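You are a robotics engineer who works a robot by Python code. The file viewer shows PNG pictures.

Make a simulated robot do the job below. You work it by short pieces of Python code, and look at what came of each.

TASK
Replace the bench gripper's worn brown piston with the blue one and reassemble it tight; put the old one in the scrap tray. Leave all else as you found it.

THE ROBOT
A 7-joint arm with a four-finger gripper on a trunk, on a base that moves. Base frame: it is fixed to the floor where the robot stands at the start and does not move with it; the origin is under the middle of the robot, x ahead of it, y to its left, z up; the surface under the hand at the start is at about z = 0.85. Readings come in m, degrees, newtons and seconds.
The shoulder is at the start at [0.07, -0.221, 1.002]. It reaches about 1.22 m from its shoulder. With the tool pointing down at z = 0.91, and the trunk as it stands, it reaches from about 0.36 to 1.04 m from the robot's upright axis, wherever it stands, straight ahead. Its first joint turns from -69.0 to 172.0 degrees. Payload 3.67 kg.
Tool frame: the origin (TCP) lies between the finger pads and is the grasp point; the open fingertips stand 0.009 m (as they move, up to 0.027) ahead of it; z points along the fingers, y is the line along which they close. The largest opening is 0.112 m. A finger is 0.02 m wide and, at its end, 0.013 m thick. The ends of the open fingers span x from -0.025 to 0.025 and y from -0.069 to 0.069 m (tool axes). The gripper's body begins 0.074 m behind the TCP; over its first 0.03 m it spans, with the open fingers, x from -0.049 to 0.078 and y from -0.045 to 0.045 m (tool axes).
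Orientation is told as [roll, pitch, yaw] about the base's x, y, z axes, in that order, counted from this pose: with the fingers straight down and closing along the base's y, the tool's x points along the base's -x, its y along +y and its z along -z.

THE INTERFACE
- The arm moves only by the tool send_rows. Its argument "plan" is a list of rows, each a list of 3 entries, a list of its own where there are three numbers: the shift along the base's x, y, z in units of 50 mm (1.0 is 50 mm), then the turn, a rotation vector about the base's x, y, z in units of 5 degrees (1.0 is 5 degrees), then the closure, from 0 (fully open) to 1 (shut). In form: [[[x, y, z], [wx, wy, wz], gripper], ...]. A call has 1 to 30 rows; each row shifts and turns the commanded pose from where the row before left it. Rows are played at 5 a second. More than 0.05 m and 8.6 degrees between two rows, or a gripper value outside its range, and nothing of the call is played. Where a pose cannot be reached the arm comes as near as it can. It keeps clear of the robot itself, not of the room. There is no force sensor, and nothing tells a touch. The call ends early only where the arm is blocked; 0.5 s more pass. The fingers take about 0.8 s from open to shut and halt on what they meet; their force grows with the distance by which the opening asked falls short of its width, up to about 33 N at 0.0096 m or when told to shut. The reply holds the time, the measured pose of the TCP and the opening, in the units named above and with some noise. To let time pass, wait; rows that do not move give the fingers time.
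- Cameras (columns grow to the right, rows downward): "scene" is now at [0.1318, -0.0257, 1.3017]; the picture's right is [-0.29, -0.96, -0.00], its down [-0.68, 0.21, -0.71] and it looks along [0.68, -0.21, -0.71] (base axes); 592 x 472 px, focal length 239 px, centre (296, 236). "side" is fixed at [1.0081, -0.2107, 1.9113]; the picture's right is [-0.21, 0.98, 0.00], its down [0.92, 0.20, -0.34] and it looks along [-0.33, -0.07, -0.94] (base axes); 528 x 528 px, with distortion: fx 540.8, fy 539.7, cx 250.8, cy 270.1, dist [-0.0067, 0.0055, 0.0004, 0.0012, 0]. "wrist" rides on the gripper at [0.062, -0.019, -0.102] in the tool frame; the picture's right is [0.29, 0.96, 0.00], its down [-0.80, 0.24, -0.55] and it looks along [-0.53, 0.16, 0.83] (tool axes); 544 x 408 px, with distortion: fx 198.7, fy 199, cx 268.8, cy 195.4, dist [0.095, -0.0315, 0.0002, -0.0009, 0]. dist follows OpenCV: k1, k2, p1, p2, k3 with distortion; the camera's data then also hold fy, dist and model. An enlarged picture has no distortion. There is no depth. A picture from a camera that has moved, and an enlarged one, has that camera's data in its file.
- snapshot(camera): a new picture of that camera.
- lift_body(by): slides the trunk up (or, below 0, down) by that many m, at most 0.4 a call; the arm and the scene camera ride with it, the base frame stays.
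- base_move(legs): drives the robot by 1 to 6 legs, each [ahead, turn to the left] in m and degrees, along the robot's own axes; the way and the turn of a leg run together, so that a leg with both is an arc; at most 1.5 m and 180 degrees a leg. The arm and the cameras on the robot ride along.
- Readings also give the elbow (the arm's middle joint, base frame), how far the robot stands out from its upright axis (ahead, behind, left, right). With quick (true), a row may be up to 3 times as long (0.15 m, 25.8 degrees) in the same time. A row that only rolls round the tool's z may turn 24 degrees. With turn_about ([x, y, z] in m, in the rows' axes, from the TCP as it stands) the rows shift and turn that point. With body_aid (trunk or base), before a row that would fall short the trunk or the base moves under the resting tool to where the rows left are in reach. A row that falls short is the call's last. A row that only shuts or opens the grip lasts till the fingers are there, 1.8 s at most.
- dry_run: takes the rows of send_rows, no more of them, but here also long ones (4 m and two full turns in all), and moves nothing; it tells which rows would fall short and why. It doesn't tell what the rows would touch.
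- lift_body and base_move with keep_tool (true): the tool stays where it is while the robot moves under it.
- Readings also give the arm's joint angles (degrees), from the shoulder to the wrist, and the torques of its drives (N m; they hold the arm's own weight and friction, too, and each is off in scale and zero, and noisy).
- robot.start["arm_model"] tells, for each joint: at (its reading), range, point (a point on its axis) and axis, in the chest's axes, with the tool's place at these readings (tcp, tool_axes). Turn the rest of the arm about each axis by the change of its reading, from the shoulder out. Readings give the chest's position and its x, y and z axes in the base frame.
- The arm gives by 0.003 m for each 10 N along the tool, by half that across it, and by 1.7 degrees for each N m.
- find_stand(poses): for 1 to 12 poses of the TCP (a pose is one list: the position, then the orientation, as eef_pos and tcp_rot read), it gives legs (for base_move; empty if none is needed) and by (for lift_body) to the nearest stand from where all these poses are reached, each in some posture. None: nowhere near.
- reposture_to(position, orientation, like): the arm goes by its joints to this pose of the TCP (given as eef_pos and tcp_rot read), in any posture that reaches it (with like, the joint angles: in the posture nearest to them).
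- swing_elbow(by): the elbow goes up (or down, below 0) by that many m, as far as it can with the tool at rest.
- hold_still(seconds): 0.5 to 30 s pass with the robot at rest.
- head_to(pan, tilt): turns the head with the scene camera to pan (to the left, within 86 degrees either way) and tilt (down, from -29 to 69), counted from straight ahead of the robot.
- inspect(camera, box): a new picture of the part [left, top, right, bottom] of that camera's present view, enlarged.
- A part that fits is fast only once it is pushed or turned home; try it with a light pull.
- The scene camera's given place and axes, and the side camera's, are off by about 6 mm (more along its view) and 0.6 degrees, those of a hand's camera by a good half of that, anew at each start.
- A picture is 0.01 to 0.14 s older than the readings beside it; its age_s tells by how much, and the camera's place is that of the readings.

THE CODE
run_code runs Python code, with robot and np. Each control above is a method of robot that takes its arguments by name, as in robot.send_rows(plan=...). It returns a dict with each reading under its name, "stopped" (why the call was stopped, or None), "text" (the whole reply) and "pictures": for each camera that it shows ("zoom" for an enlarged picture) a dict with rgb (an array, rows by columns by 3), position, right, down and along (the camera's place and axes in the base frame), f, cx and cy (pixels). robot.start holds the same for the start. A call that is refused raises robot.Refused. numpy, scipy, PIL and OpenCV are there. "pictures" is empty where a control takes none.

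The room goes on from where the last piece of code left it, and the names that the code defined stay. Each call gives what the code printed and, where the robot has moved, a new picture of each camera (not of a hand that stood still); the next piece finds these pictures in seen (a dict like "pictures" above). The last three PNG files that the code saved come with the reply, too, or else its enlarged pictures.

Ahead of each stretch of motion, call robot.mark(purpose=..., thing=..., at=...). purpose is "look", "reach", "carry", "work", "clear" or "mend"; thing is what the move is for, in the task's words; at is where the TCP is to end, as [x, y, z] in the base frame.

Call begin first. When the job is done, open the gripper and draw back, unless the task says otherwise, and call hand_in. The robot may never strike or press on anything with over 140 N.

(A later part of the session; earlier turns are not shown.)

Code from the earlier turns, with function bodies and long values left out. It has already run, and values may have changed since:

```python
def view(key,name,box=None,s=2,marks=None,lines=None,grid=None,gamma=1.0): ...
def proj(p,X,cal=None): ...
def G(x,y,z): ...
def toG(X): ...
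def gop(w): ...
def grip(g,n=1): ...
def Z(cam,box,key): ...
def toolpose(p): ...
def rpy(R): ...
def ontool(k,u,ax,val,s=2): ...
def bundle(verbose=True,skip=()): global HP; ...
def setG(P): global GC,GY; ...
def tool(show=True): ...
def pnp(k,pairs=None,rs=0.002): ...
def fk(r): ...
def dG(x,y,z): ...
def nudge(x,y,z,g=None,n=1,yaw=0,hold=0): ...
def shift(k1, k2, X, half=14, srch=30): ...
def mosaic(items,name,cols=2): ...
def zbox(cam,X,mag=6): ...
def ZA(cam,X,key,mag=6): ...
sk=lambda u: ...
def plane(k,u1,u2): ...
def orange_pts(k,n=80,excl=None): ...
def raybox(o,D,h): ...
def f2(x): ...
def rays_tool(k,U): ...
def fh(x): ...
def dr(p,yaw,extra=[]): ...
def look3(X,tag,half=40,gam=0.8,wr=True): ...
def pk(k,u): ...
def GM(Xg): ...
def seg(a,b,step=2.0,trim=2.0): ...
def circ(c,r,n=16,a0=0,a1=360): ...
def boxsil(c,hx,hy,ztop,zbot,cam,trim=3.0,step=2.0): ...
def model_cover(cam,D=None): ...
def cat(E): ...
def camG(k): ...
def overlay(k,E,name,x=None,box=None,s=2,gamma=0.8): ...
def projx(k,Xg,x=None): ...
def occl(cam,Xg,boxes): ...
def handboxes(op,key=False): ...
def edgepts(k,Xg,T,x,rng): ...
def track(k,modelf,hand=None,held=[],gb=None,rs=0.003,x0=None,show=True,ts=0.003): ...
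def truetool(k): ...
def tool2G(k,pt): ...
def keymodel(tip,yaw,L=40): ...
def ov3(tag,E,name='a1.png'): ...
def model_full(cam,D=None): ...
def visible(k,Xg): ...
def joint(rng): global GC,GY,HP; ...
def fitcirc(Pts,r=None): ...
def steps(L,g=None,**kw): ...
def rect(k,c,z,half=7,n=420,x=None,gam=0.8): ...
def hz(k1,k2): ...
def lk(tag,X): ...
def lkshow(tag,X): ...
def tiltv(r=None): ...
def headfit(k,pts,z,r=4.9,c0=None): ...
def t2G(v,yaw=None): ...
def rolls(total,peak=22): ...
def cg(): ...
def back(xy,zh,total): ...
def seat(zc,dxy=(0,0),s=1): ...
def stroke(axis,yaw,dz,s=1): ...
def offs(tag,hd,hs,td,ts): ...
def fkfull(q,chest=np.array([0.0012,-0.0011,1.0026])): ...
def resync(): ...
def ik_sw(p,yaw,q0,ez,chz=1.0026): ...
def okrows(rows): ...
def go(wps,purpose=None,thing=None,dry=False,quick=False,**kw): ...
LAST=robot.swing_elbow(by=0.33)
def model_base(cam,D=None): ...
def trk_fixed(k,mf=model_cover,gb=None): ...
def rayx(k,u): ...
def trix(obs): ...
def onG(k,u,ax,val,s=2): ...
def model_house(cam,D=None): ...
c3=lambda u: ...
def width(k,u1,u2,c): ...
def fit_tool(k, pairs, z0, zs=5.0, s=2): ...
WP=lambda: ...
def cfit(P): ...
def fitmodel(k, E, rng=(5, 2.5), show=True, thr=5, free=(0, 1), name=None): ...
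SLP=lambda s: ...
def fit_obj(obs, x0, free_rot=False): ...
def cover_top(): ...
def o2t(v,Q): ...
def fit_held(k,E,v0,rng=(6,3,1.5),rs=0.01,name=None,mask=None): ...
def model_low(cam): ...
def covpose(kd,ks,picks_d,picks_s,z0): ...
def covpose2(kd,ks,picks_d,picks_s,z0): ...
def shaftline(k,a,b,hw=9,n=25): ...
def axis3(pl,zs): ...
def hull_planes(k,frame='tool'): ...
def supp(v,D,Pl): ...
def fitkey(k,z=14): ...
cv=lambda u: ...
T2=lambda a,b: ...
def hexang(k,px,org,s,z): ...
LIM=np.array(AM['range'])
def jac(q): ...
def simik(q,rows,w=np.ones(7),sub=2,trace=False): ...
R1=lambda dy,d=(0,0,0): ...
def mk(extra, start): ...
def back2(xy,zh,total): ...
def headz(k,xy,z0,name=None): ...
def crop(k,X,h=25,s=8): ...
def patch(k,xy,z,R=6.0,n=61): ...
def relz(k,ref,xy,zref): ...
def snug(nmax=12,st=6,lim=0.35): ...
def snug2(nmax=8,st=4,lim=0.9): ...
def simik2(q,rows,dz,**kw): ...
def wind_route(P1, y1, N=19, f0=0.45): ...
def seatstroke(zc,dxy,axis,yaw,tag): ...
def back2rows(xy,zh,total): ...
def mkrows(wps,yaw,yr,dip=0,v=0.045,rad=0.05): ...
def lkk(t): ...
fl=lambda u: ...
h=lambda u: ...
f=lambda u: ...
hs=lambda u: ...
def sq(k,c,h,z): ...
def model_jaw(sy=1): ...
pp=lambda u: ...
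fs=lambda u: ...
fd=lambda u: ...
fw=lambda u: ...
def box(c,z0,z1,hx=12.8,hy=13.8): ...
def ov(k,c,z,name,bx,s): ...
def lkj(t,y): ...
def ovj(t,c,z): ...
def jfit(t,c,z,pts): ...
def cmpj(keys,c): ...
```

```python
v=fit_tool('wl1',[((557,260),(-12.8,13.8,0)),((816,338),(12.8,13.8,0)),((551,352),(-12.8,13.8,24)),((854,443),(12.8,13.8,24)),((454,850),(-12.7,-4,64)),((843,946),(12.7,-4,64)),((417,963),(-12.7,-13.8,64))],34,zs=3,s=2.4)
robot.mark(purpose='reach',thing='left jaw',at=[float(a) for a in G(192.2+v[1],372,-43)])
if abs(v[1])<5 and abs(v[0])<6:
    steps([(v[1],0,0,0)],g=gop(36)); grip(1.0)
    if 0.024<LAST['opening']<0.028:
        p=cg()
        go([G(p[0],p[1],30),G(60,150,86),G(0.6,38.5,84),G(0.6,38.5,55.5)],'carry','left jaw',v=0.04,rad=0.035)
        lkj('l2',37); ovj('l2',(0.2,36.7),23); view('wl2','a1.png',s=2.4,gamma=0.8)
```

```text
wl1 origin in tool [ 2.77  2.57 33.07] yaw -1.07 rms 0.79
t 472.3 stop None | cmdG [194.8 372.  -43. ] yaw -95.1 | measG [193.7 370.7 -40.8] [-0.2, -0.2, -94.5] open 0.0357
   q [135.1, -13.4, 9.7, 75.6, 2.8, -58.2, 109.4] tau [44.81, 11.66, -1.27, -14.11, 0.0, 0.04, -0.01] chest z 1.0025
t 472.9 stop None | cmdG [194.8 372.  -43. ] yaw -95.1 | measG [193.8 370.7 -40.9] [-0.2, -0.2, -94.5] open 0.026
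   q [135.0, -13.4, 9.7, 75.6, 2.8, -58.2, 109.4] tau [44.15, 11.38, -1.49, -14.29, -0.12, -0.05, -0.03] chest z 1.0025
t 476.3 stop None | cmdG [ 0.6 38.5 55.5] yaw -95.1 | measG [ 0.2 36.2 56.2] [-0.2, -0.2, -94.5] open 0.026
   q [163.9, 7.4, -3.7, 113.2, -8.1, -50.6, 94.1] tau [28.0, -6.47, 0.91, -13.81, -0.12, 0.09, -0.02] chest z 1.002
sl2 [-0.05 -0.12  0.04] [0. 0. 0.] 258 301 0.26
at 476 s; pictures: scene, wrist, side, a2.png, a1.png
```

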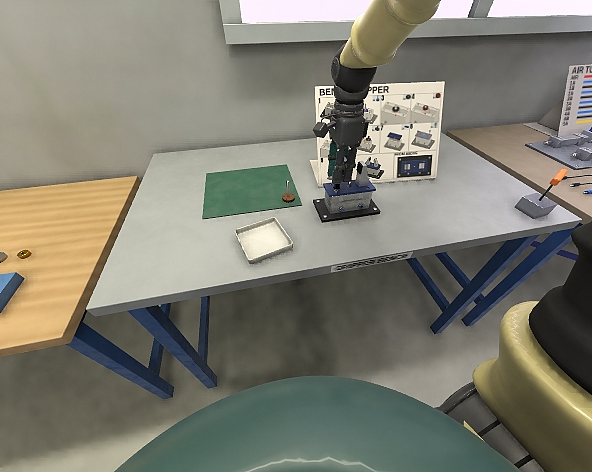

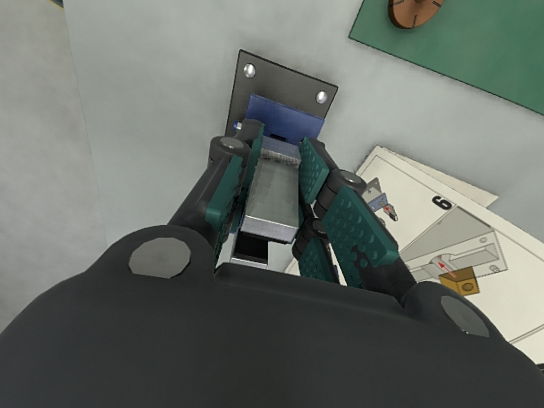

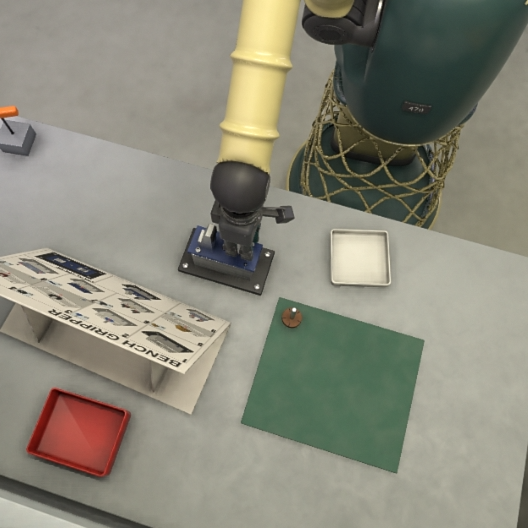

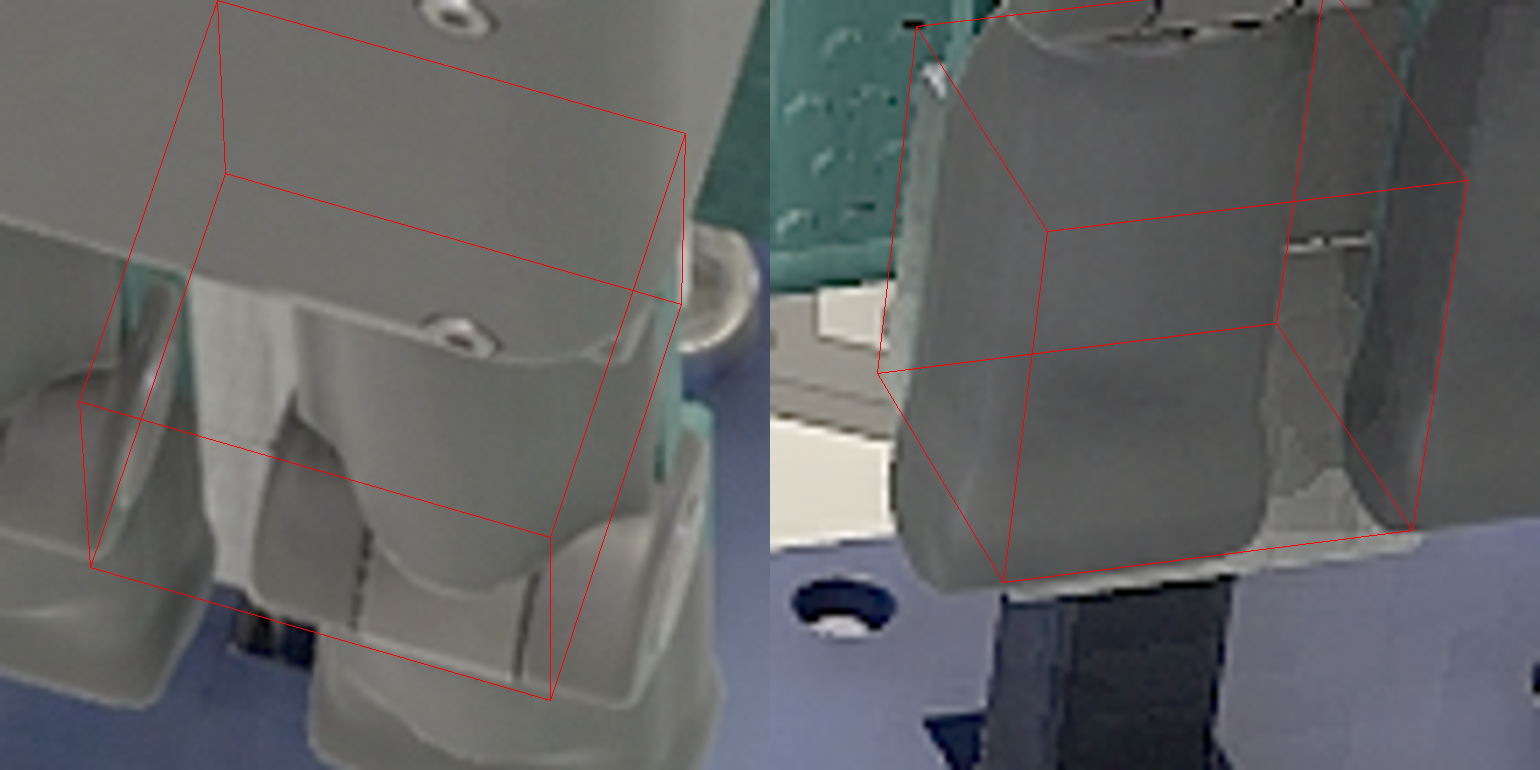

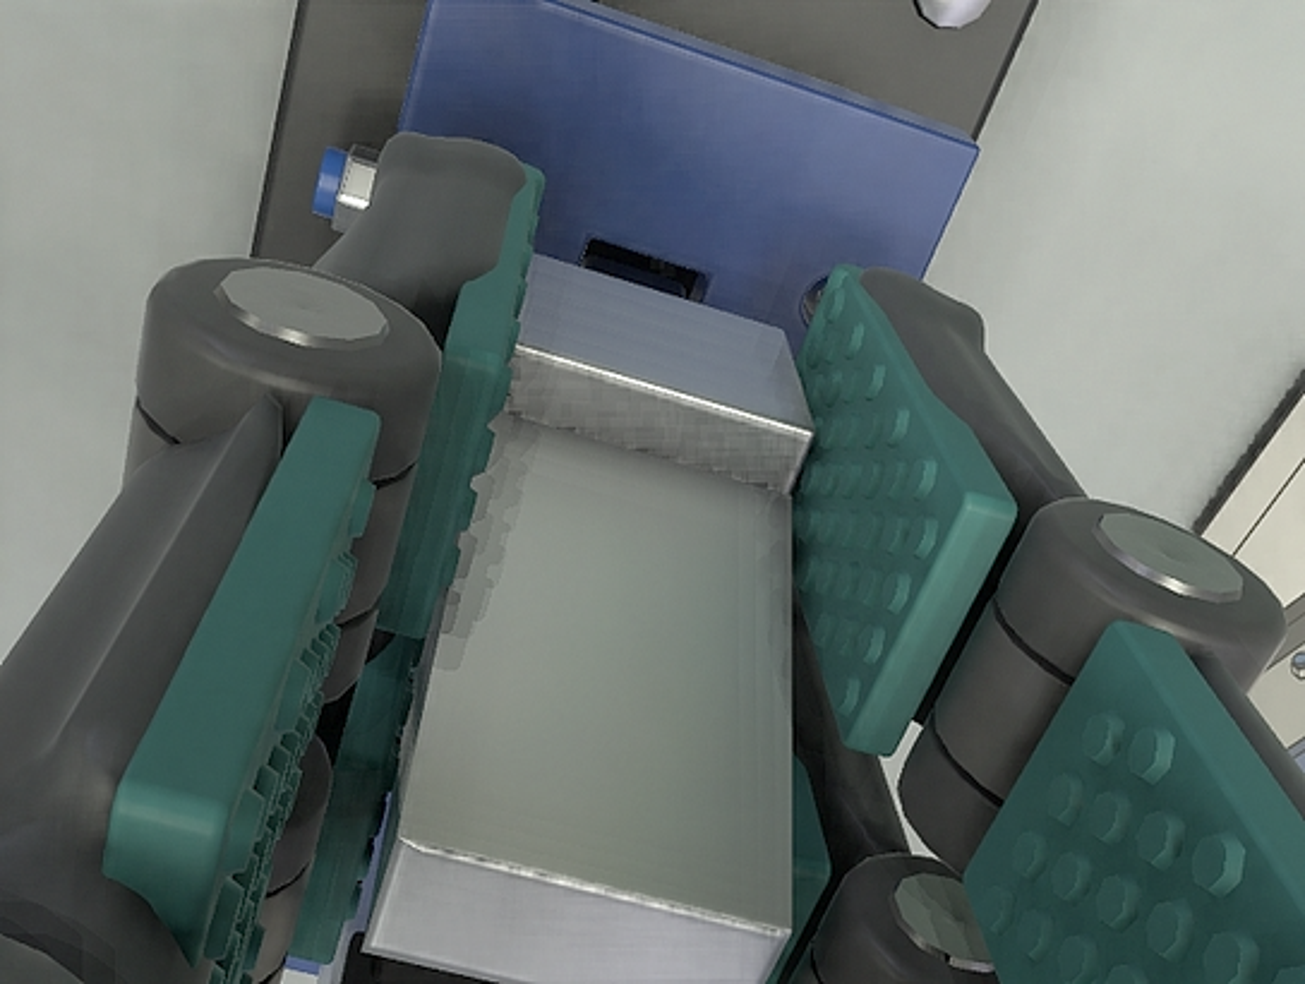

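```python
t='l2'; c=(0.2,36.7); z=23
u=np.round(proj('d'+t,G(c[0],c[1],z+8))).astype(int); vv=np.round(proj('s'+t,G(c[0],c[1],z+5))).astype(int)
sd=lambda p:np.array(p)/5.5+u-70; sc=lambda p:(np.array(p)-[770,0])/7+vv-55
for x in (-13.5,-12.5,-11.5): print('scene x',x,np.round(onG('s'+t,sc((1010,602)),0,x,1),2),np.round(onG('s'+t,sc((1420,548)),0,x,1),2))
for zz in (21,22,23): print('side',zz,np.round(onG('d'+t,sd((232,583)),2,zz,1),2))
print('slot side',[np.round(onG('dP',np.array(q)/3+[30,110],2,0,1),1) for q in [(1140,561),(1102,676)]])
s1=[onG('wl2',q,2,0,2.4) for q in [(586,237),(713,272)]]; print('slot wrist',np.round(s1,1))
print('jaw edge wrist',np.round([onG('wl2',q,2,22,2.4) for q in [(535,253),(783,328)]],1))
```

```text
scene x -13.5 [-13.5   50.28  22.09] [-13.5   22.6   22.19]
scene x -12.5 [-12.5   49.87  21.4 ] [-12.5   22.12  21.51]
scene x -11.5 [-11.5   49.45  20.72] [-11.5   21.65  20.82]
side 21 [10.77 30.68 21.  ]
side 22 [11.14 30.82 22.  ]
side 23 [11.51 30.95 23.  ]
slot side [array([-6.9, 46.8,  0. ]), array([ 7. , 46.9,  0. ])]
slot wrist [[-6.5 48.   0. ]
 [ 7.8 48.5  0. ]]
jaw edge wrist [[-12.6  51.2  22. ]
 [ 12.1  51.4  22. ]]
at 476 s; pictures: none, as the robot has not moved
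```

```python
robot.mark(purpose='carry',thing='left jaw',at=[float(a) for a in G(2.1,38.5,35)])
steps([(1.5,0,-0.5,0),(0,0,-1.5,0),(0,0,-1,0)])
lkj('l3',37); ovj('l3',(0.2,36.7),19.6)
```

```text
t 477.1 stop None | cmdG [ 2.1 38.5 52.5] yaw -95.1 | measG [ 2.8 37.6 54.4] [-0.2, -0.2, -94.5] open 0.026
   q [163.5, 7.4, -3.7, 113.0, -8.0, -50.4, 94.1] tau [28.16, -6.82, 1.29, -13.72, 0.0, -0.12, 0.01] chest z 1.002
sl3 [-0.25 -0.03  0.23] [ 0.  0. -0.] 255 301 0.24
at 477 s; pictures: scene, wrist, side, a2.png
```

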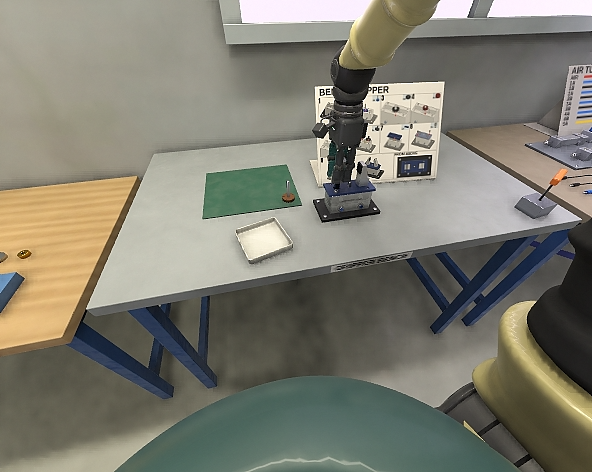

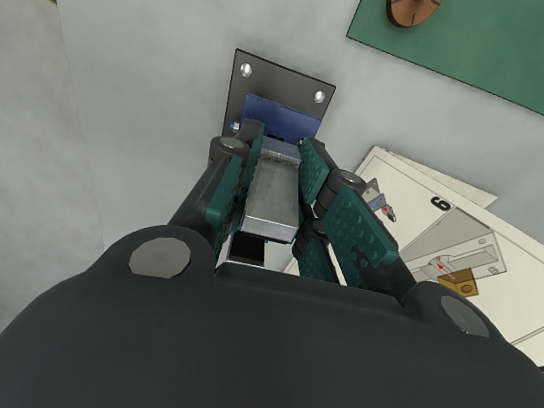

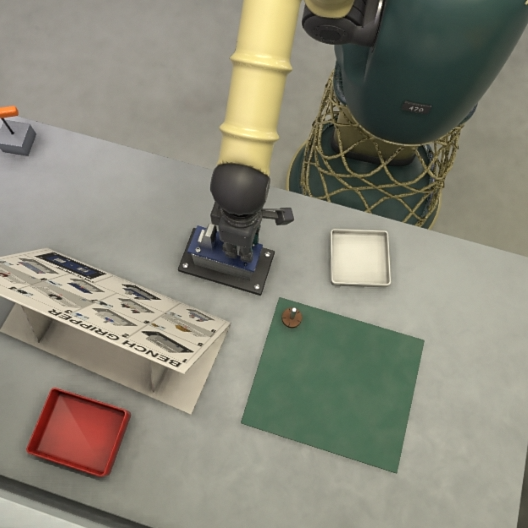

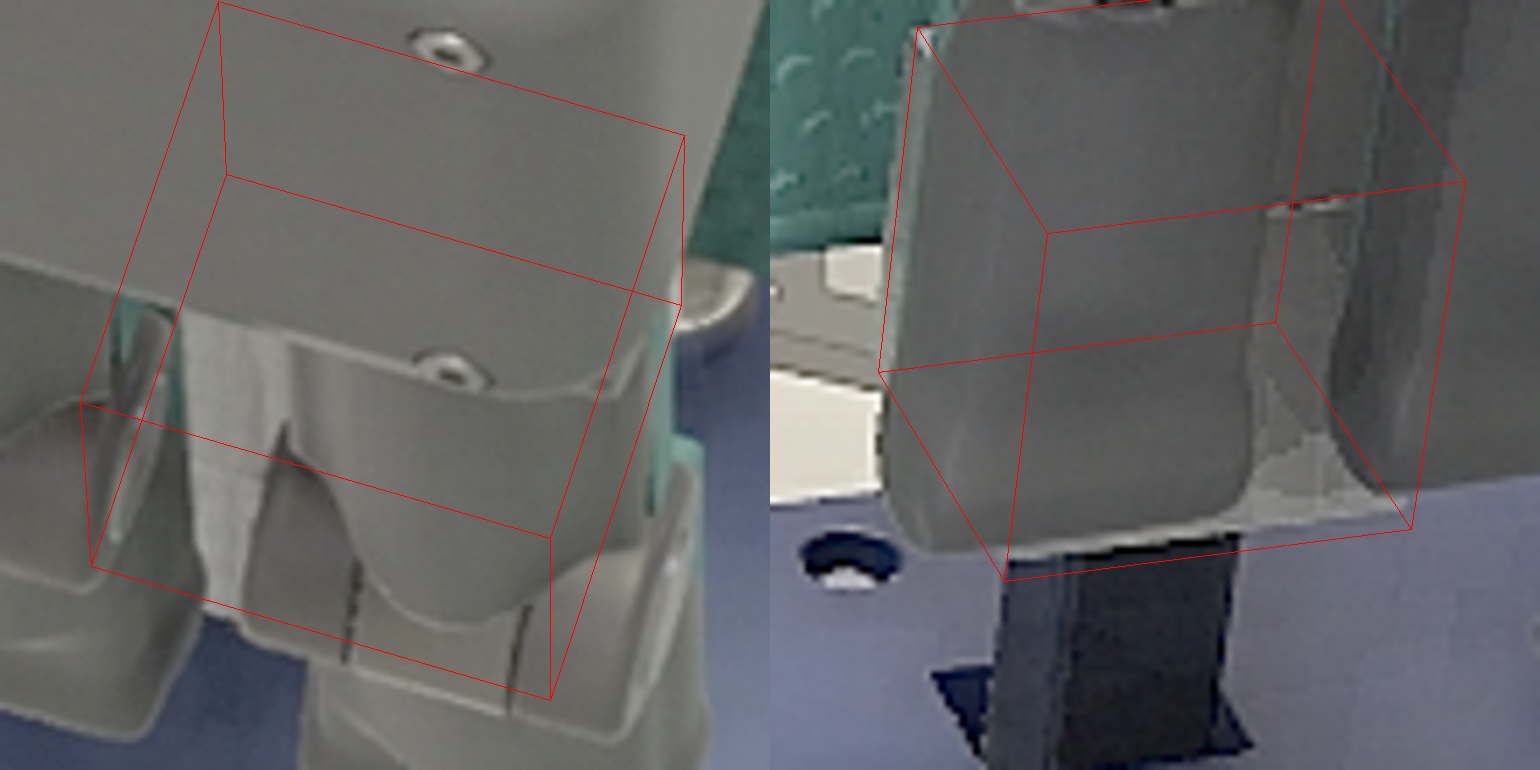

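```python
steps([(-0.6,-0.5,-0.5,0),(0,0,-2,0),(0,0,-3,0),(0,0,-1.5,0)])
if LAST['joint torques'][0]>25.5:
    robot.mark(purpose='work',thing='left jaw',at=[float(a) for a in G(1.5,38,25.5)])
    steps([(0,0,-3,0),(0,0,-4.5,0),(0,0,-5,0),(0,0,-4,0),(0,0,-2.5,0),(0,0,-1,0)])
lkj('l4',37); cmpj(['s0','sl4'],(0.2,37.0))
```

```text
t 478.1 stop None | cmdG [ 1.5 38.  45.5] yaw -95.1 | measG [ 2.4 36.5 47.4] [-0.2, -0.2, -94.5] open 0.026
   q [163.1, 7.3, -3.7, 113.5, -8.0, -49.5, 94.1] tau [28.68, -6.22, 1.06, -13.36, -0.04, 0.05, -0.02] chest z 1.002
t 479.4 stop None | cmdG [ 1.5 38.  25.5] yaw -95.1 | measG [ 2.7 36.3 38. ] [-0.1, -0.2, -94.5] open 0.026
   q [162.2, 7.2, -3.9, 113.8, -7.8, -48.2, 94.0] tau [16.32, -4.92, 0.07, -5.91, 0.13, 0.53, -0.1] chest z 1.0025
sl4 [-0.06  0.02  0.13] [0. 0. 0.] 256 303 0.23
at 479 s; pictures: scene, wrist, side, a2.png
```

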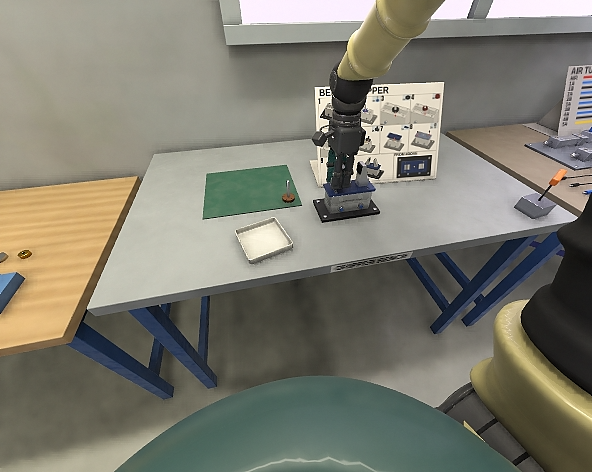

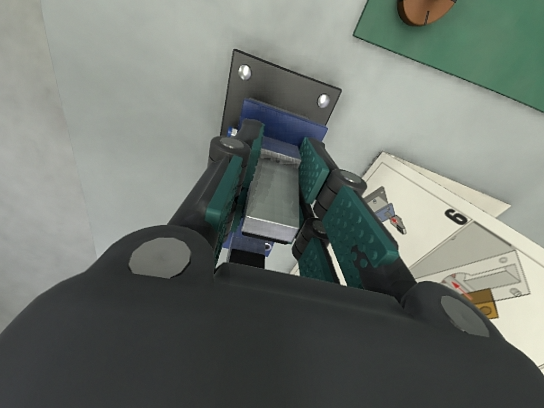

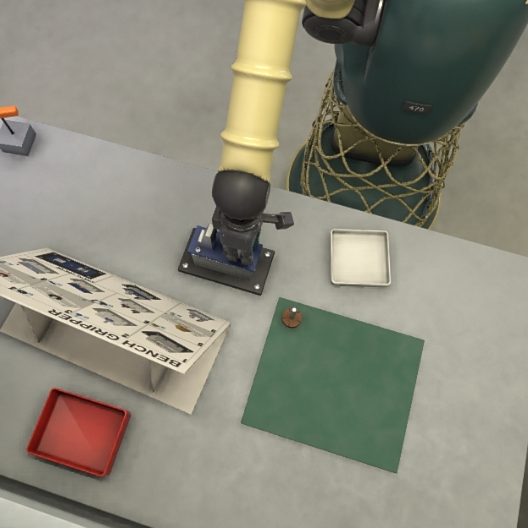

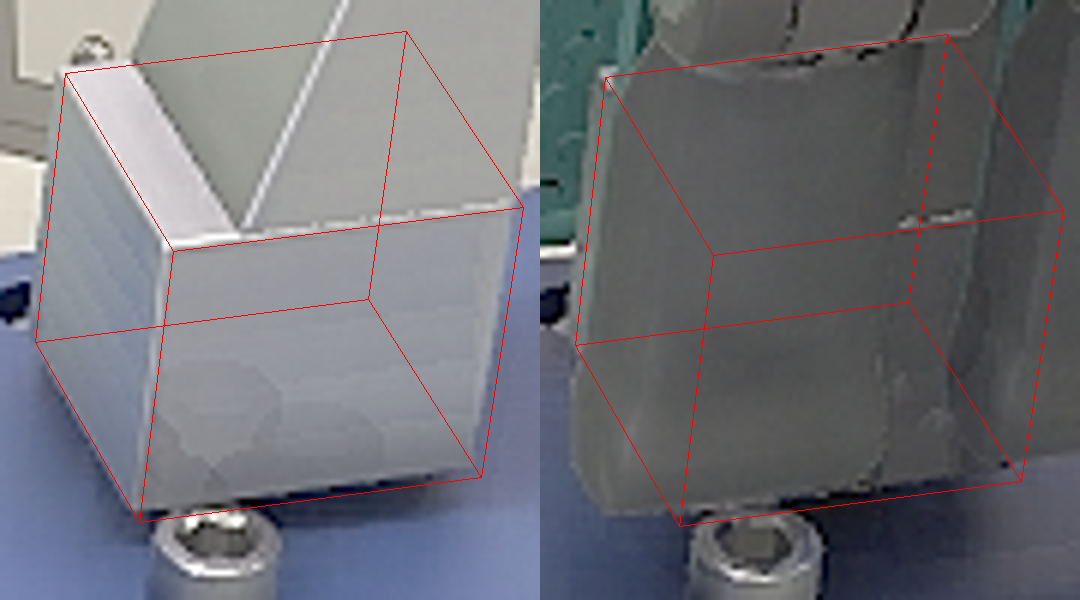

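```python
steps([(0,0,3,0),(0,0,4.5,0),(0,0,3,0),(0,0,1.8,0)])
lkj('l5',37); cmpj(['s0','sl4','sl5'],(0.2,37.0))
```

```text
t 480.4 stop None | cmdG [ 1.5 38.  37.8] yaw -95.1 | measG [ 2.5 36.3 38.3] [-0.3, -0.1, -94.5] open 0.026
   q [162.4, 7.1, -4.0, 113.8, -7.7, -48.5, 93.8] tau [31.71, -7.05, 0.6, -15.06, -0.02, 0.2, -0.08] chest z 1.0021
sl5 [-0.15  0.08  0.18] [ 0.  0. -0.] 254 301 0.24
at 480 s; pictures: scene, wrist, side, a2.png
```

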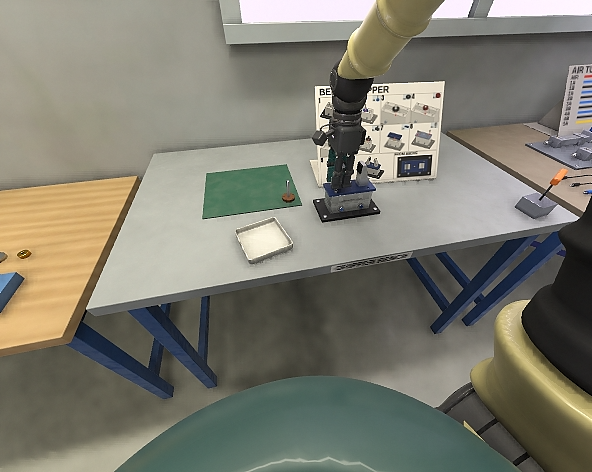

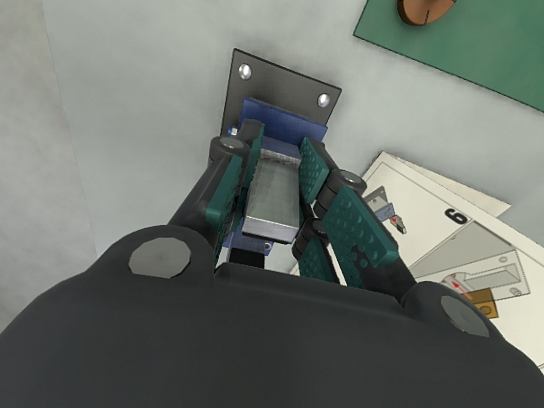

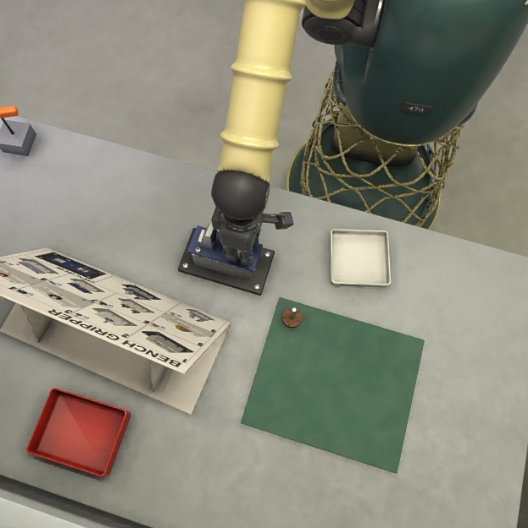

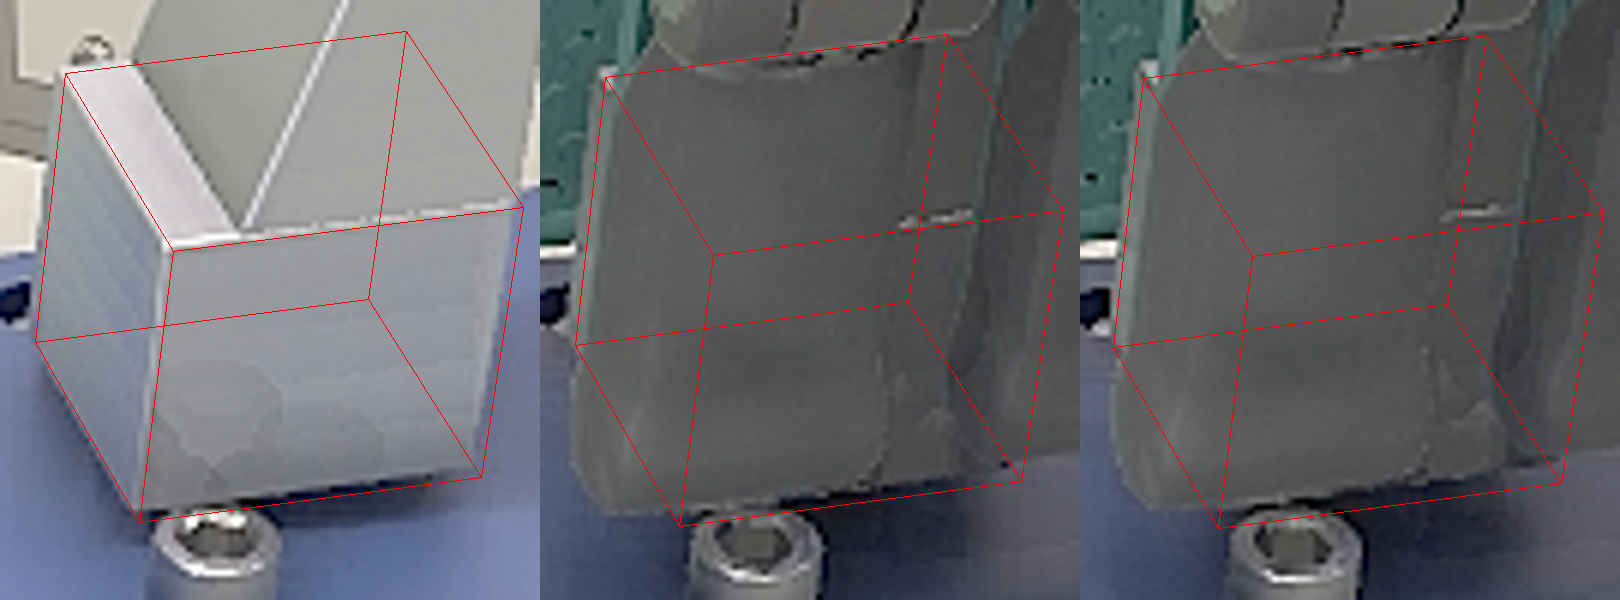

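```python
ZA('side',G(77.6,161.5,-40),'dO'); ZA('scene',G(77.6,161.5,-40),'sO')
Z('side',[10,365,150,505],'dTr'); Z('side',[0,220,250,470],'dBd'); Z('scene',[295,65,465,200],'sBd')
mosaic([('dO',[130,130,400,400],2.6,0.8),('sO',[160,100,430,370],2.6,0.8)],'a1.png')
mosaic([('dTr',[0,0,528,528],1.4,0.8),('dBd',[0,0,528,528],1.4,0.8)],'a2.png'); view('sBd','a3.png',s=2,gamma=0.9)
print({k:v for k,v in LAST.items() if k not in('pictures','text')})
```

```text
{'stopped': None, 't': 480.4, 'eef_pos': [0.6421, -0.3012, 0.9681], 'tcp_rot': [-0.3, -0.1, -94.5], 'opening': 0.026, 'joint angles': [162.4, 7.1, -4.0, 113.8, -7.7, -48.5, 93.8], 'joint torques': [31.71, -7.05, 0.6, -15.06, -0.02, 0.2, -0.08], 'elbow': [0.2604, -0.2864, 1.482], "joints allow a turn about the tool's z of": [90.0, -310.0], 'trunk travel left (down, up)': [-0.45, 0.39], 'robot x, y, heading': [0.0017, -0.0014, 0.2], 'stands out': [0.698, 0.28, 0.3, 0.354], 'chest position': [0.0004, -0.0018, 1.0021], 'chest axes': [[1.0, 0.0001, -0.0004], [-0.0001, 1.0, 0.0005], [0.0004, -0.0005, 1.0]], 'head pan, tilt': [-17.1, 45.0]}
at 480 s; pictures: a1.png, a2.png, a3.png
```

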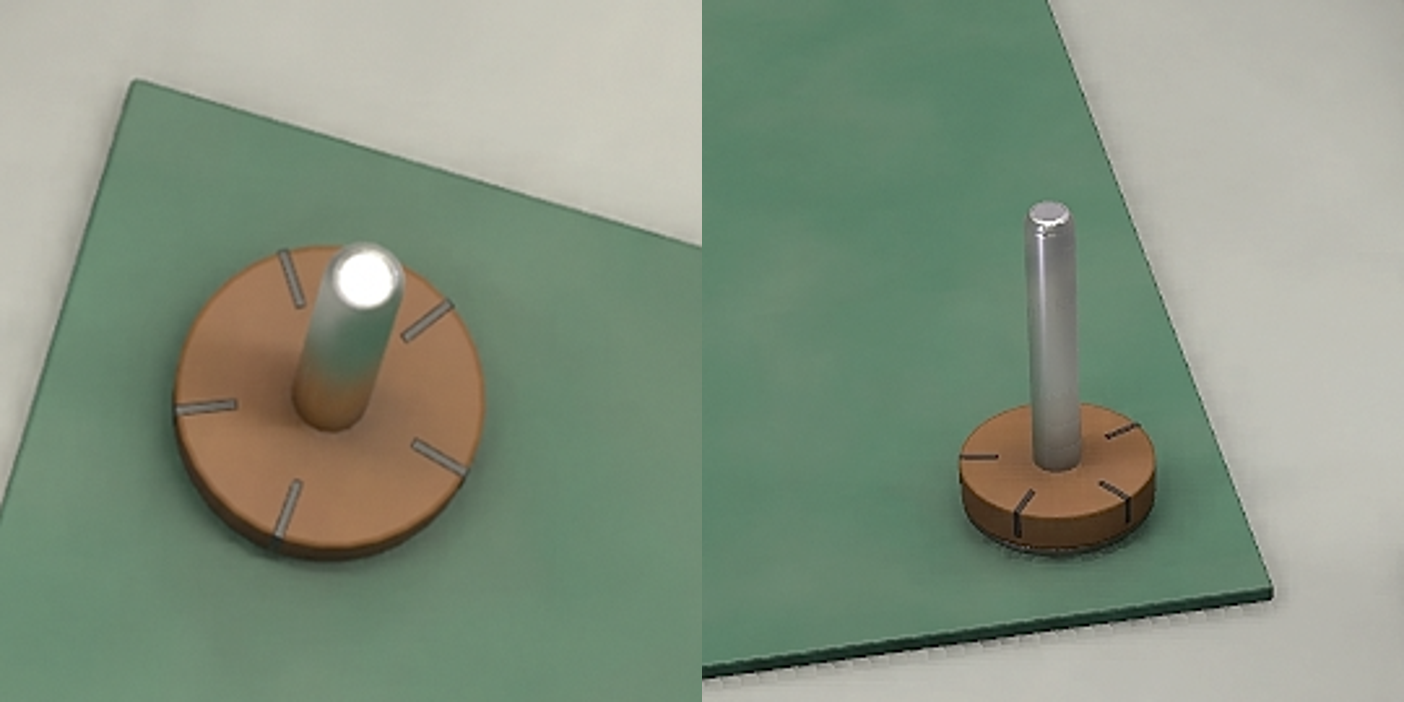

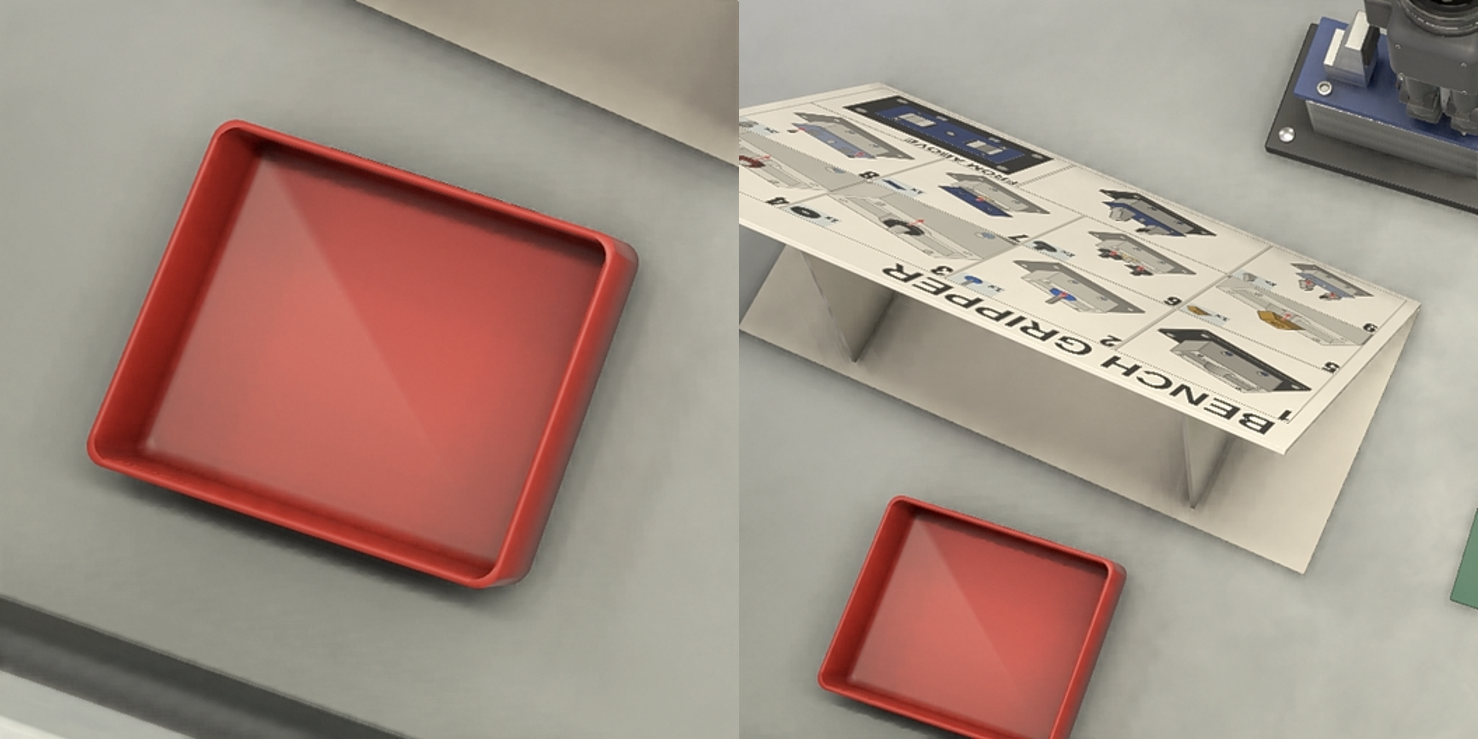

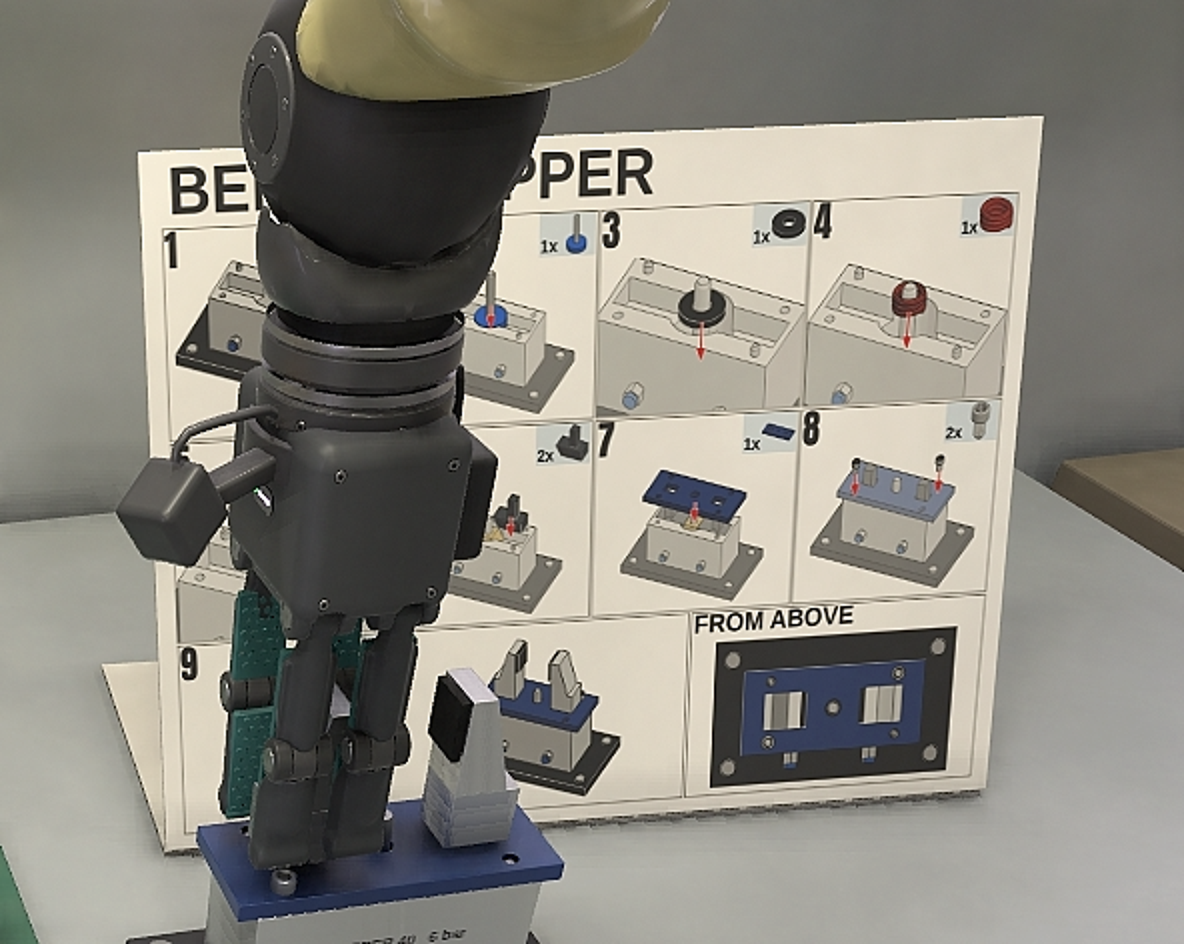

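```python
print('rod top',trix([('dO',np.array([366,277])/2.6+130),('sO',(np.array([1049,212])-[702,0])/2.6+[160,100])]))
B=lambda g:np.round(G(*g),4)
TL=trix([('dBd',(np.array([1285,450])-[739,0])/1.4),('sBd',np.array([138,152])/2)]); print('board top-left',B(TL))
print('board top-right',B(onG('sBd',(1044,116),2,TL[2],2)))
print('board foot',B(onG('dBd',np.array([1420,306])-[739,0],2,-80,1.4)),B(onG('dBd',np.array([1305,573])-[739,0],2,-80,1.4)),B(onG('dBd',np.array([880,83])-[739,0],2,-80,1.4)))
for zr in (-55,-50,-45):
    print('rim',zr,[B(onG('dTr',u,2,zr,1.4)) for u in [(222,116),(621,236),(492,594),(82,458)]])
print('floor',[B(onG('dTr',u,2,-77,1.4)) for u in [(262,152),(142,452)]],'outer foot',[B(onG('dTr',u,2,-80,1.4)) for u in [(642,255),(520,587)]])
p_,R_,pts=fkfull(LAST['joint angles']); print(np.round(pts,3),p_)
```

```text
rod top [ 77.5922 161.4727  -7.9314]
board top-left [ 0.9099 -0.3263  1.1149]
board top-right [ 0.8338 -0.7381  1.1149]
board foot [ 0.7623 -0.3006  0.8498] [ 0.9488 -0.3336  0.8498] [ 0.6847 -0.7118  0.8498]
rim -55 [array([ 0.9576, -0.5981,  0.8748]), array([ 0.9678, -0.4477,  0.8748]), array([ 1.0897, -0.4568,  0.8748]), array([ 1.0774, -0.6067,  0.8748])]
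rim -50 [array([ 0.9579, -0.5962,  0.8798]), array([ 0.968 , -0.4465,  0.8798]), array([ 1.0893, -0.4556,  0.8798]), array([ 1.0771, -0.6048,  0.8798])]
rim -45 [array([ 0.9582, -0.5943,  0.8848]), array([ 0.9682, -0.4454,  0.8848]), array([ 1.0889, -0.4544,  0.8848]), array([ 1.0768, -0.6029,  0.8848])]
floor [array([ 0.9657, -0.588 ,  0.8528]), array([ 1.0725, -0.5954,  0.8528])] outer foot [array([ 0.9715, -0.4442,  0.8498]), array([ 1.0874, -0.454 ,  0.8498])]
[[ 0.071 -0.137  1.003]
 [ 0.071 -0.222  1.003]
 [ 0.118 -0.241  1.15 ]
 [ 0.262 -0.289  1.483]
 [ 0.4   -0.296  1.408]
 [ 0.644 -0.301  1.191]
 [ 0.644 -0.301  1.136]] [ 0.6433 -0.3013  0.9698]
at 480 s; pictures: none, as the robot has not moved
```

```python
Z('side',[0,0,528,528],'dAll'); Z('scene',[0,0,592,472],'sAll'); Z('scene',[200,0,460,207],'sSill')
print('front edge',[B(onG('dAll',u,2,-80,1)) for u in [(60,127),(300,193),(520,254)]])
view('dAll','a1.png',s=2); view('sAll','a2.png',s=2)
def boarddist(P):
    a=np.array([0.9099,-0.3263,1.1149]); b=np.array([0.8338,-0.7381,1.1149]); c=np.array([0.7623,-0.3006,0.85])
    u=b-a; w=c-a; s=np.clip((P-a)@u/(u@u),0,1); t=np.clip((P-a)@w/(w@w),0,1)
    return np.linalg.norm(P-(a+np.outer(s,u)+np.outer(t,w)),axis=1)
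for d in (0,0.05,0.09):
  for h in (0,0.15,0.25,0.33):
    best=None
    for q2 in (-10,0,10,20):
        q,e,el=ik_sw(np.array([1.012-d,-0.512,0.93]),-95,[110,q2,-15,50,0,-80,75],q2,chz=1.0026+h)
        if e>1 or (q<LIM[:,0]).any() or (q>LIM[:,1]).any(): continue
        pts=np.array(fkfull(q,np.array([d,0,1.0026+h]))[2]); fa=pts[3]+(pts[5]-pts[3])*np.linspace(0,1,40)[:,None]
        c=boarddist(fa).min()
        if best is None or c>best[0]: best=(c,q)
    print(d,h,None if best is None else (round(best[0],3),np.round(best[1])))
```

```text
front edge [array([ 0.3946, -0.7859,  0.8498]), array([ 0.4444, -0.2181,  0.8498]), array([0.4876, 0.2605, 0.8498])]
0 0 (np.float64(0.032), array([109.,  20.,  15.,  22., -21., -88.,  82.]))
0 0.15 (np.float64(0.061), array([105.,  20.,   9.,  30., -14., -75.,  82.]))
0 0.25 (np.float64(0.07), array([ 97.,  20.,  11.,  27., -14., -71.,  81.]))
0 0.33 (np.float64(0.066), array([ 86.,  20.,  26.,  15., -26., -73.,  81.]))
0.05 0 (np.float64(0.06), array([121.,  10., -23.,  46.,  15., -76.,  71.]))
0.05 0.15 (np.float64(0.083), array([115.,  20.,   0.,  50., -10., -64.,  81.]))
0.05 0.25 (np.float64(0.093), array([108.,  20.,   1.,  48.,  -8., -59.,  80.]))
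0.05 0.33 (np.float64(0.097), array([101.,  20.,   3.,  44.,  -7., -56.,  80.]))
0.09 0 (np.float64(0.072), array([127.,  10., -21.,  58.,  12., -70.,  70.]))
0.09 0.15 (np.float64(0.094), array([119.,  10., -21.,  61.,  16., -59.,  68.]))
0.09 0.25 (np.float64(0.103), array([113.,  20.,  -3.,  59.,  -7., -53.,  80.]))
0.09 0.33 (np.float64(0.108), array([106.,  20.,  -1.,  56.,  -5., -49.,  79.]))
at 480 s; pictures: a1.png, a2.png
```

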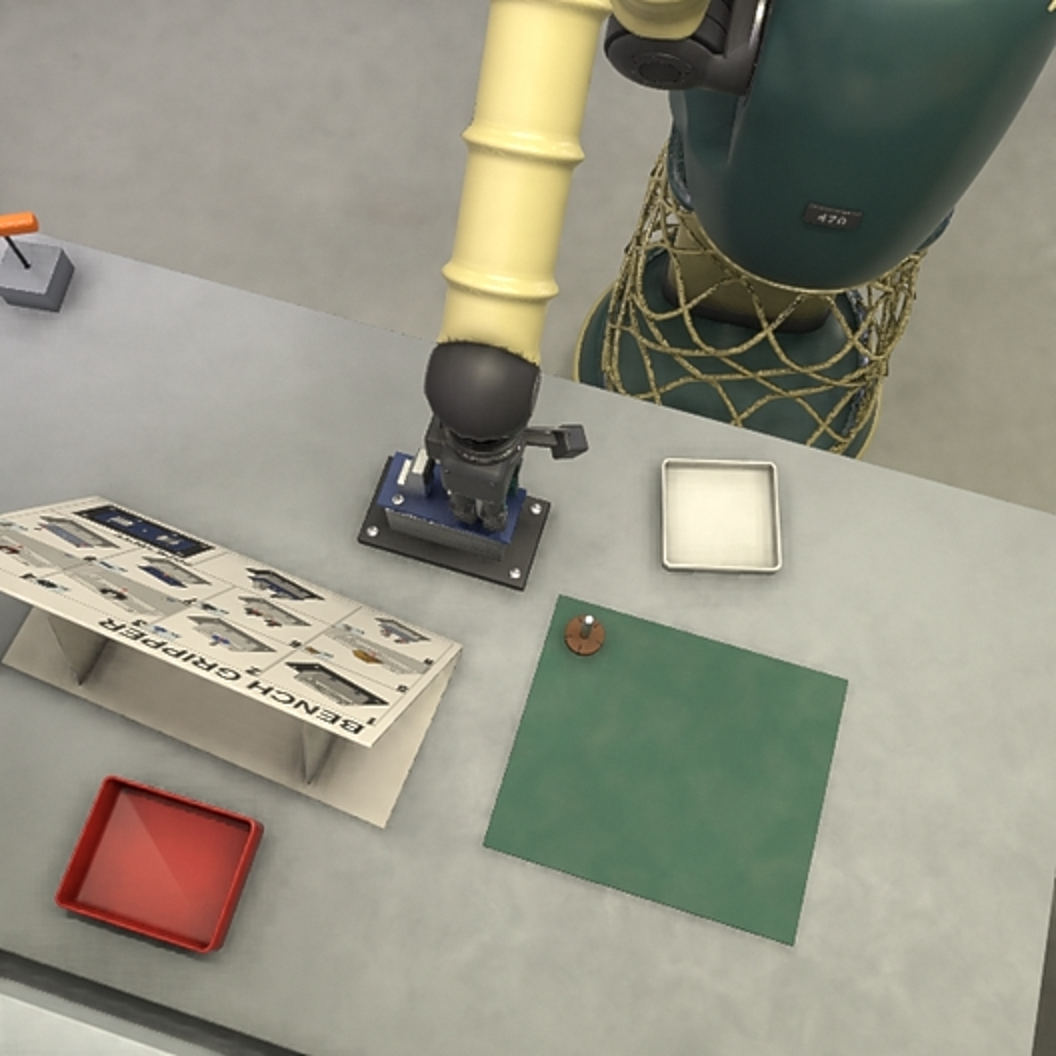

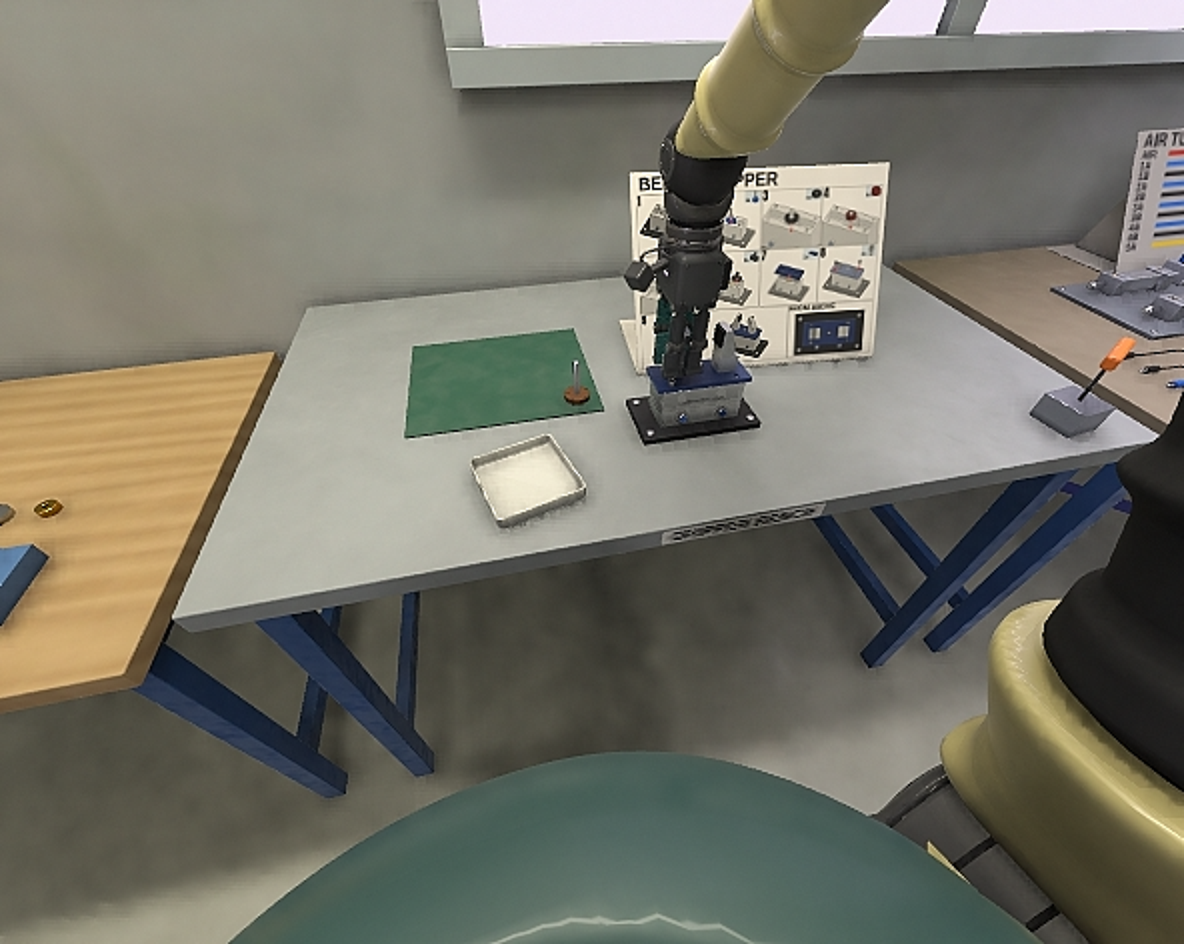

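```python
print('back edge',[B(onG('dAll',u,2,-80,2)) for u in [(0,949),(305,1056)]],[B(onG('sAll',u,2,-80,2)) for u in [(306,306),(630,280)]])
def plane(k,a,b):
    o,d1=rayx(k,np.array(a)/2); _,d2=rayx(k,np.array(b)/2); n=np.cross(d1,d2); return o,n/np.linalg.norm(n)
for name,(a,b) in {'upper':((0,975),(240,1056)),'lower':((0,995),(180,1056))}.items():
    o,n=plane('dAll',a,b)
    for u in [(447,47),(452,88),(900,37),(900,72)]:
        c,d=rayx('sAll',np.array(u)/2); t=(o-c)@n/(d@n); print(name,u,np.round(c+t*d,3))
```

```text
back edge [array([ 1.1265, -0.65  ,  0.8498]), array([ 1.1538, -0.3542,  0.8498])] [array([1.2192, 0.2665, 0.8498]), array([ 1.1283, -0.4223,  0.8498])]
upper (447, 47) [ 1.125 -0.102  1.252]
upper (452, 88) [ 1.133 -0.1    1.202]
upper (900, 37) [ 1.063 -0.888  1.25 ]
upper (900, 72) [ 1.068 -0.92   1.201]
lower (447, 47) [ 1.135 -0.103  1.252]
lower (452, 88) [ 1.144 -0.101  1.201]
lower (900, 37) [ 1.072 -0.897  1.25 ]
lower (900, 72) [ 1.078 -0.93   1.2  ]
at 480 s; pictures: none, as the robot has not moved
```

```python
robot.mark(purpose='clear',thing='left jaw',at=[float(v) for v in G(1.5,38,35)])
steps([(0,0,-2.8,0)]); grip(gop(46))
go([G(1.5,38,118),G(78.6,149,100),G(78.6,149,0)],'reach','old brown piston',g=gop(30),gr=(0.4,0.7),v=0.04,rad=0.04)
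Z('wrist',[200,70,350,183],'wo1'); view('wo1','a1.png',s=2,gamma=0.8)
ZA('side',G(0,0,30),'dF'); ZA('scene',G(0,0,30),'sF')
mosaic([('dF',[0,0,528,528],1.4,0.8),('sF',[32,0,560,472],1.4,0.8)],'a2.png',cols=2)
```

```text
t 480.9 stop None | cmdG [ 1.5 38.  35. ] yaw -95.1 | measG [ 2.  37.1 38.1] [-0.1, -0.2, -94.5] open 0.026
   q [162.4, 7.1, -4.0, 114.0, -7.7, -48.2, 93.8] tau [27.53, -6.44, 0.59, -12.18, -0.01, 0.12, -0.05] chest z 1.0025
t 481.5 stop None | cmdG [ 1.5 38.  35. ] yaw -95.1 | measG [ 1.9 36.8 37.7] [-0.1, -0.2, -94.5] open 0.0466
   q [162.4, 7.1, -4.0, 114.1, -7.7, -48.2, 93.7] tau [27.78, -5.6, 0.89, -12.94, -0.04, -0.11, -0.05] chest z 1.0024
t 484.0 stop None | cmdG [ 78.6 149.    0. ] yaw -95.1 | measG [ 80.3 147.9   4.2] [0.0, 0.1, -94.6] open 0.03
   q [152.1, 0.9, 3.4, 103.6, -3.0, -48.7, 99.1] tau [34.24, 0.95, -0.19, -12.83, -0.03, -0.02, -0.07] chest z 1.0021
at 484 s; pictures: scene, wrist, side, a1.png, a2.png
```

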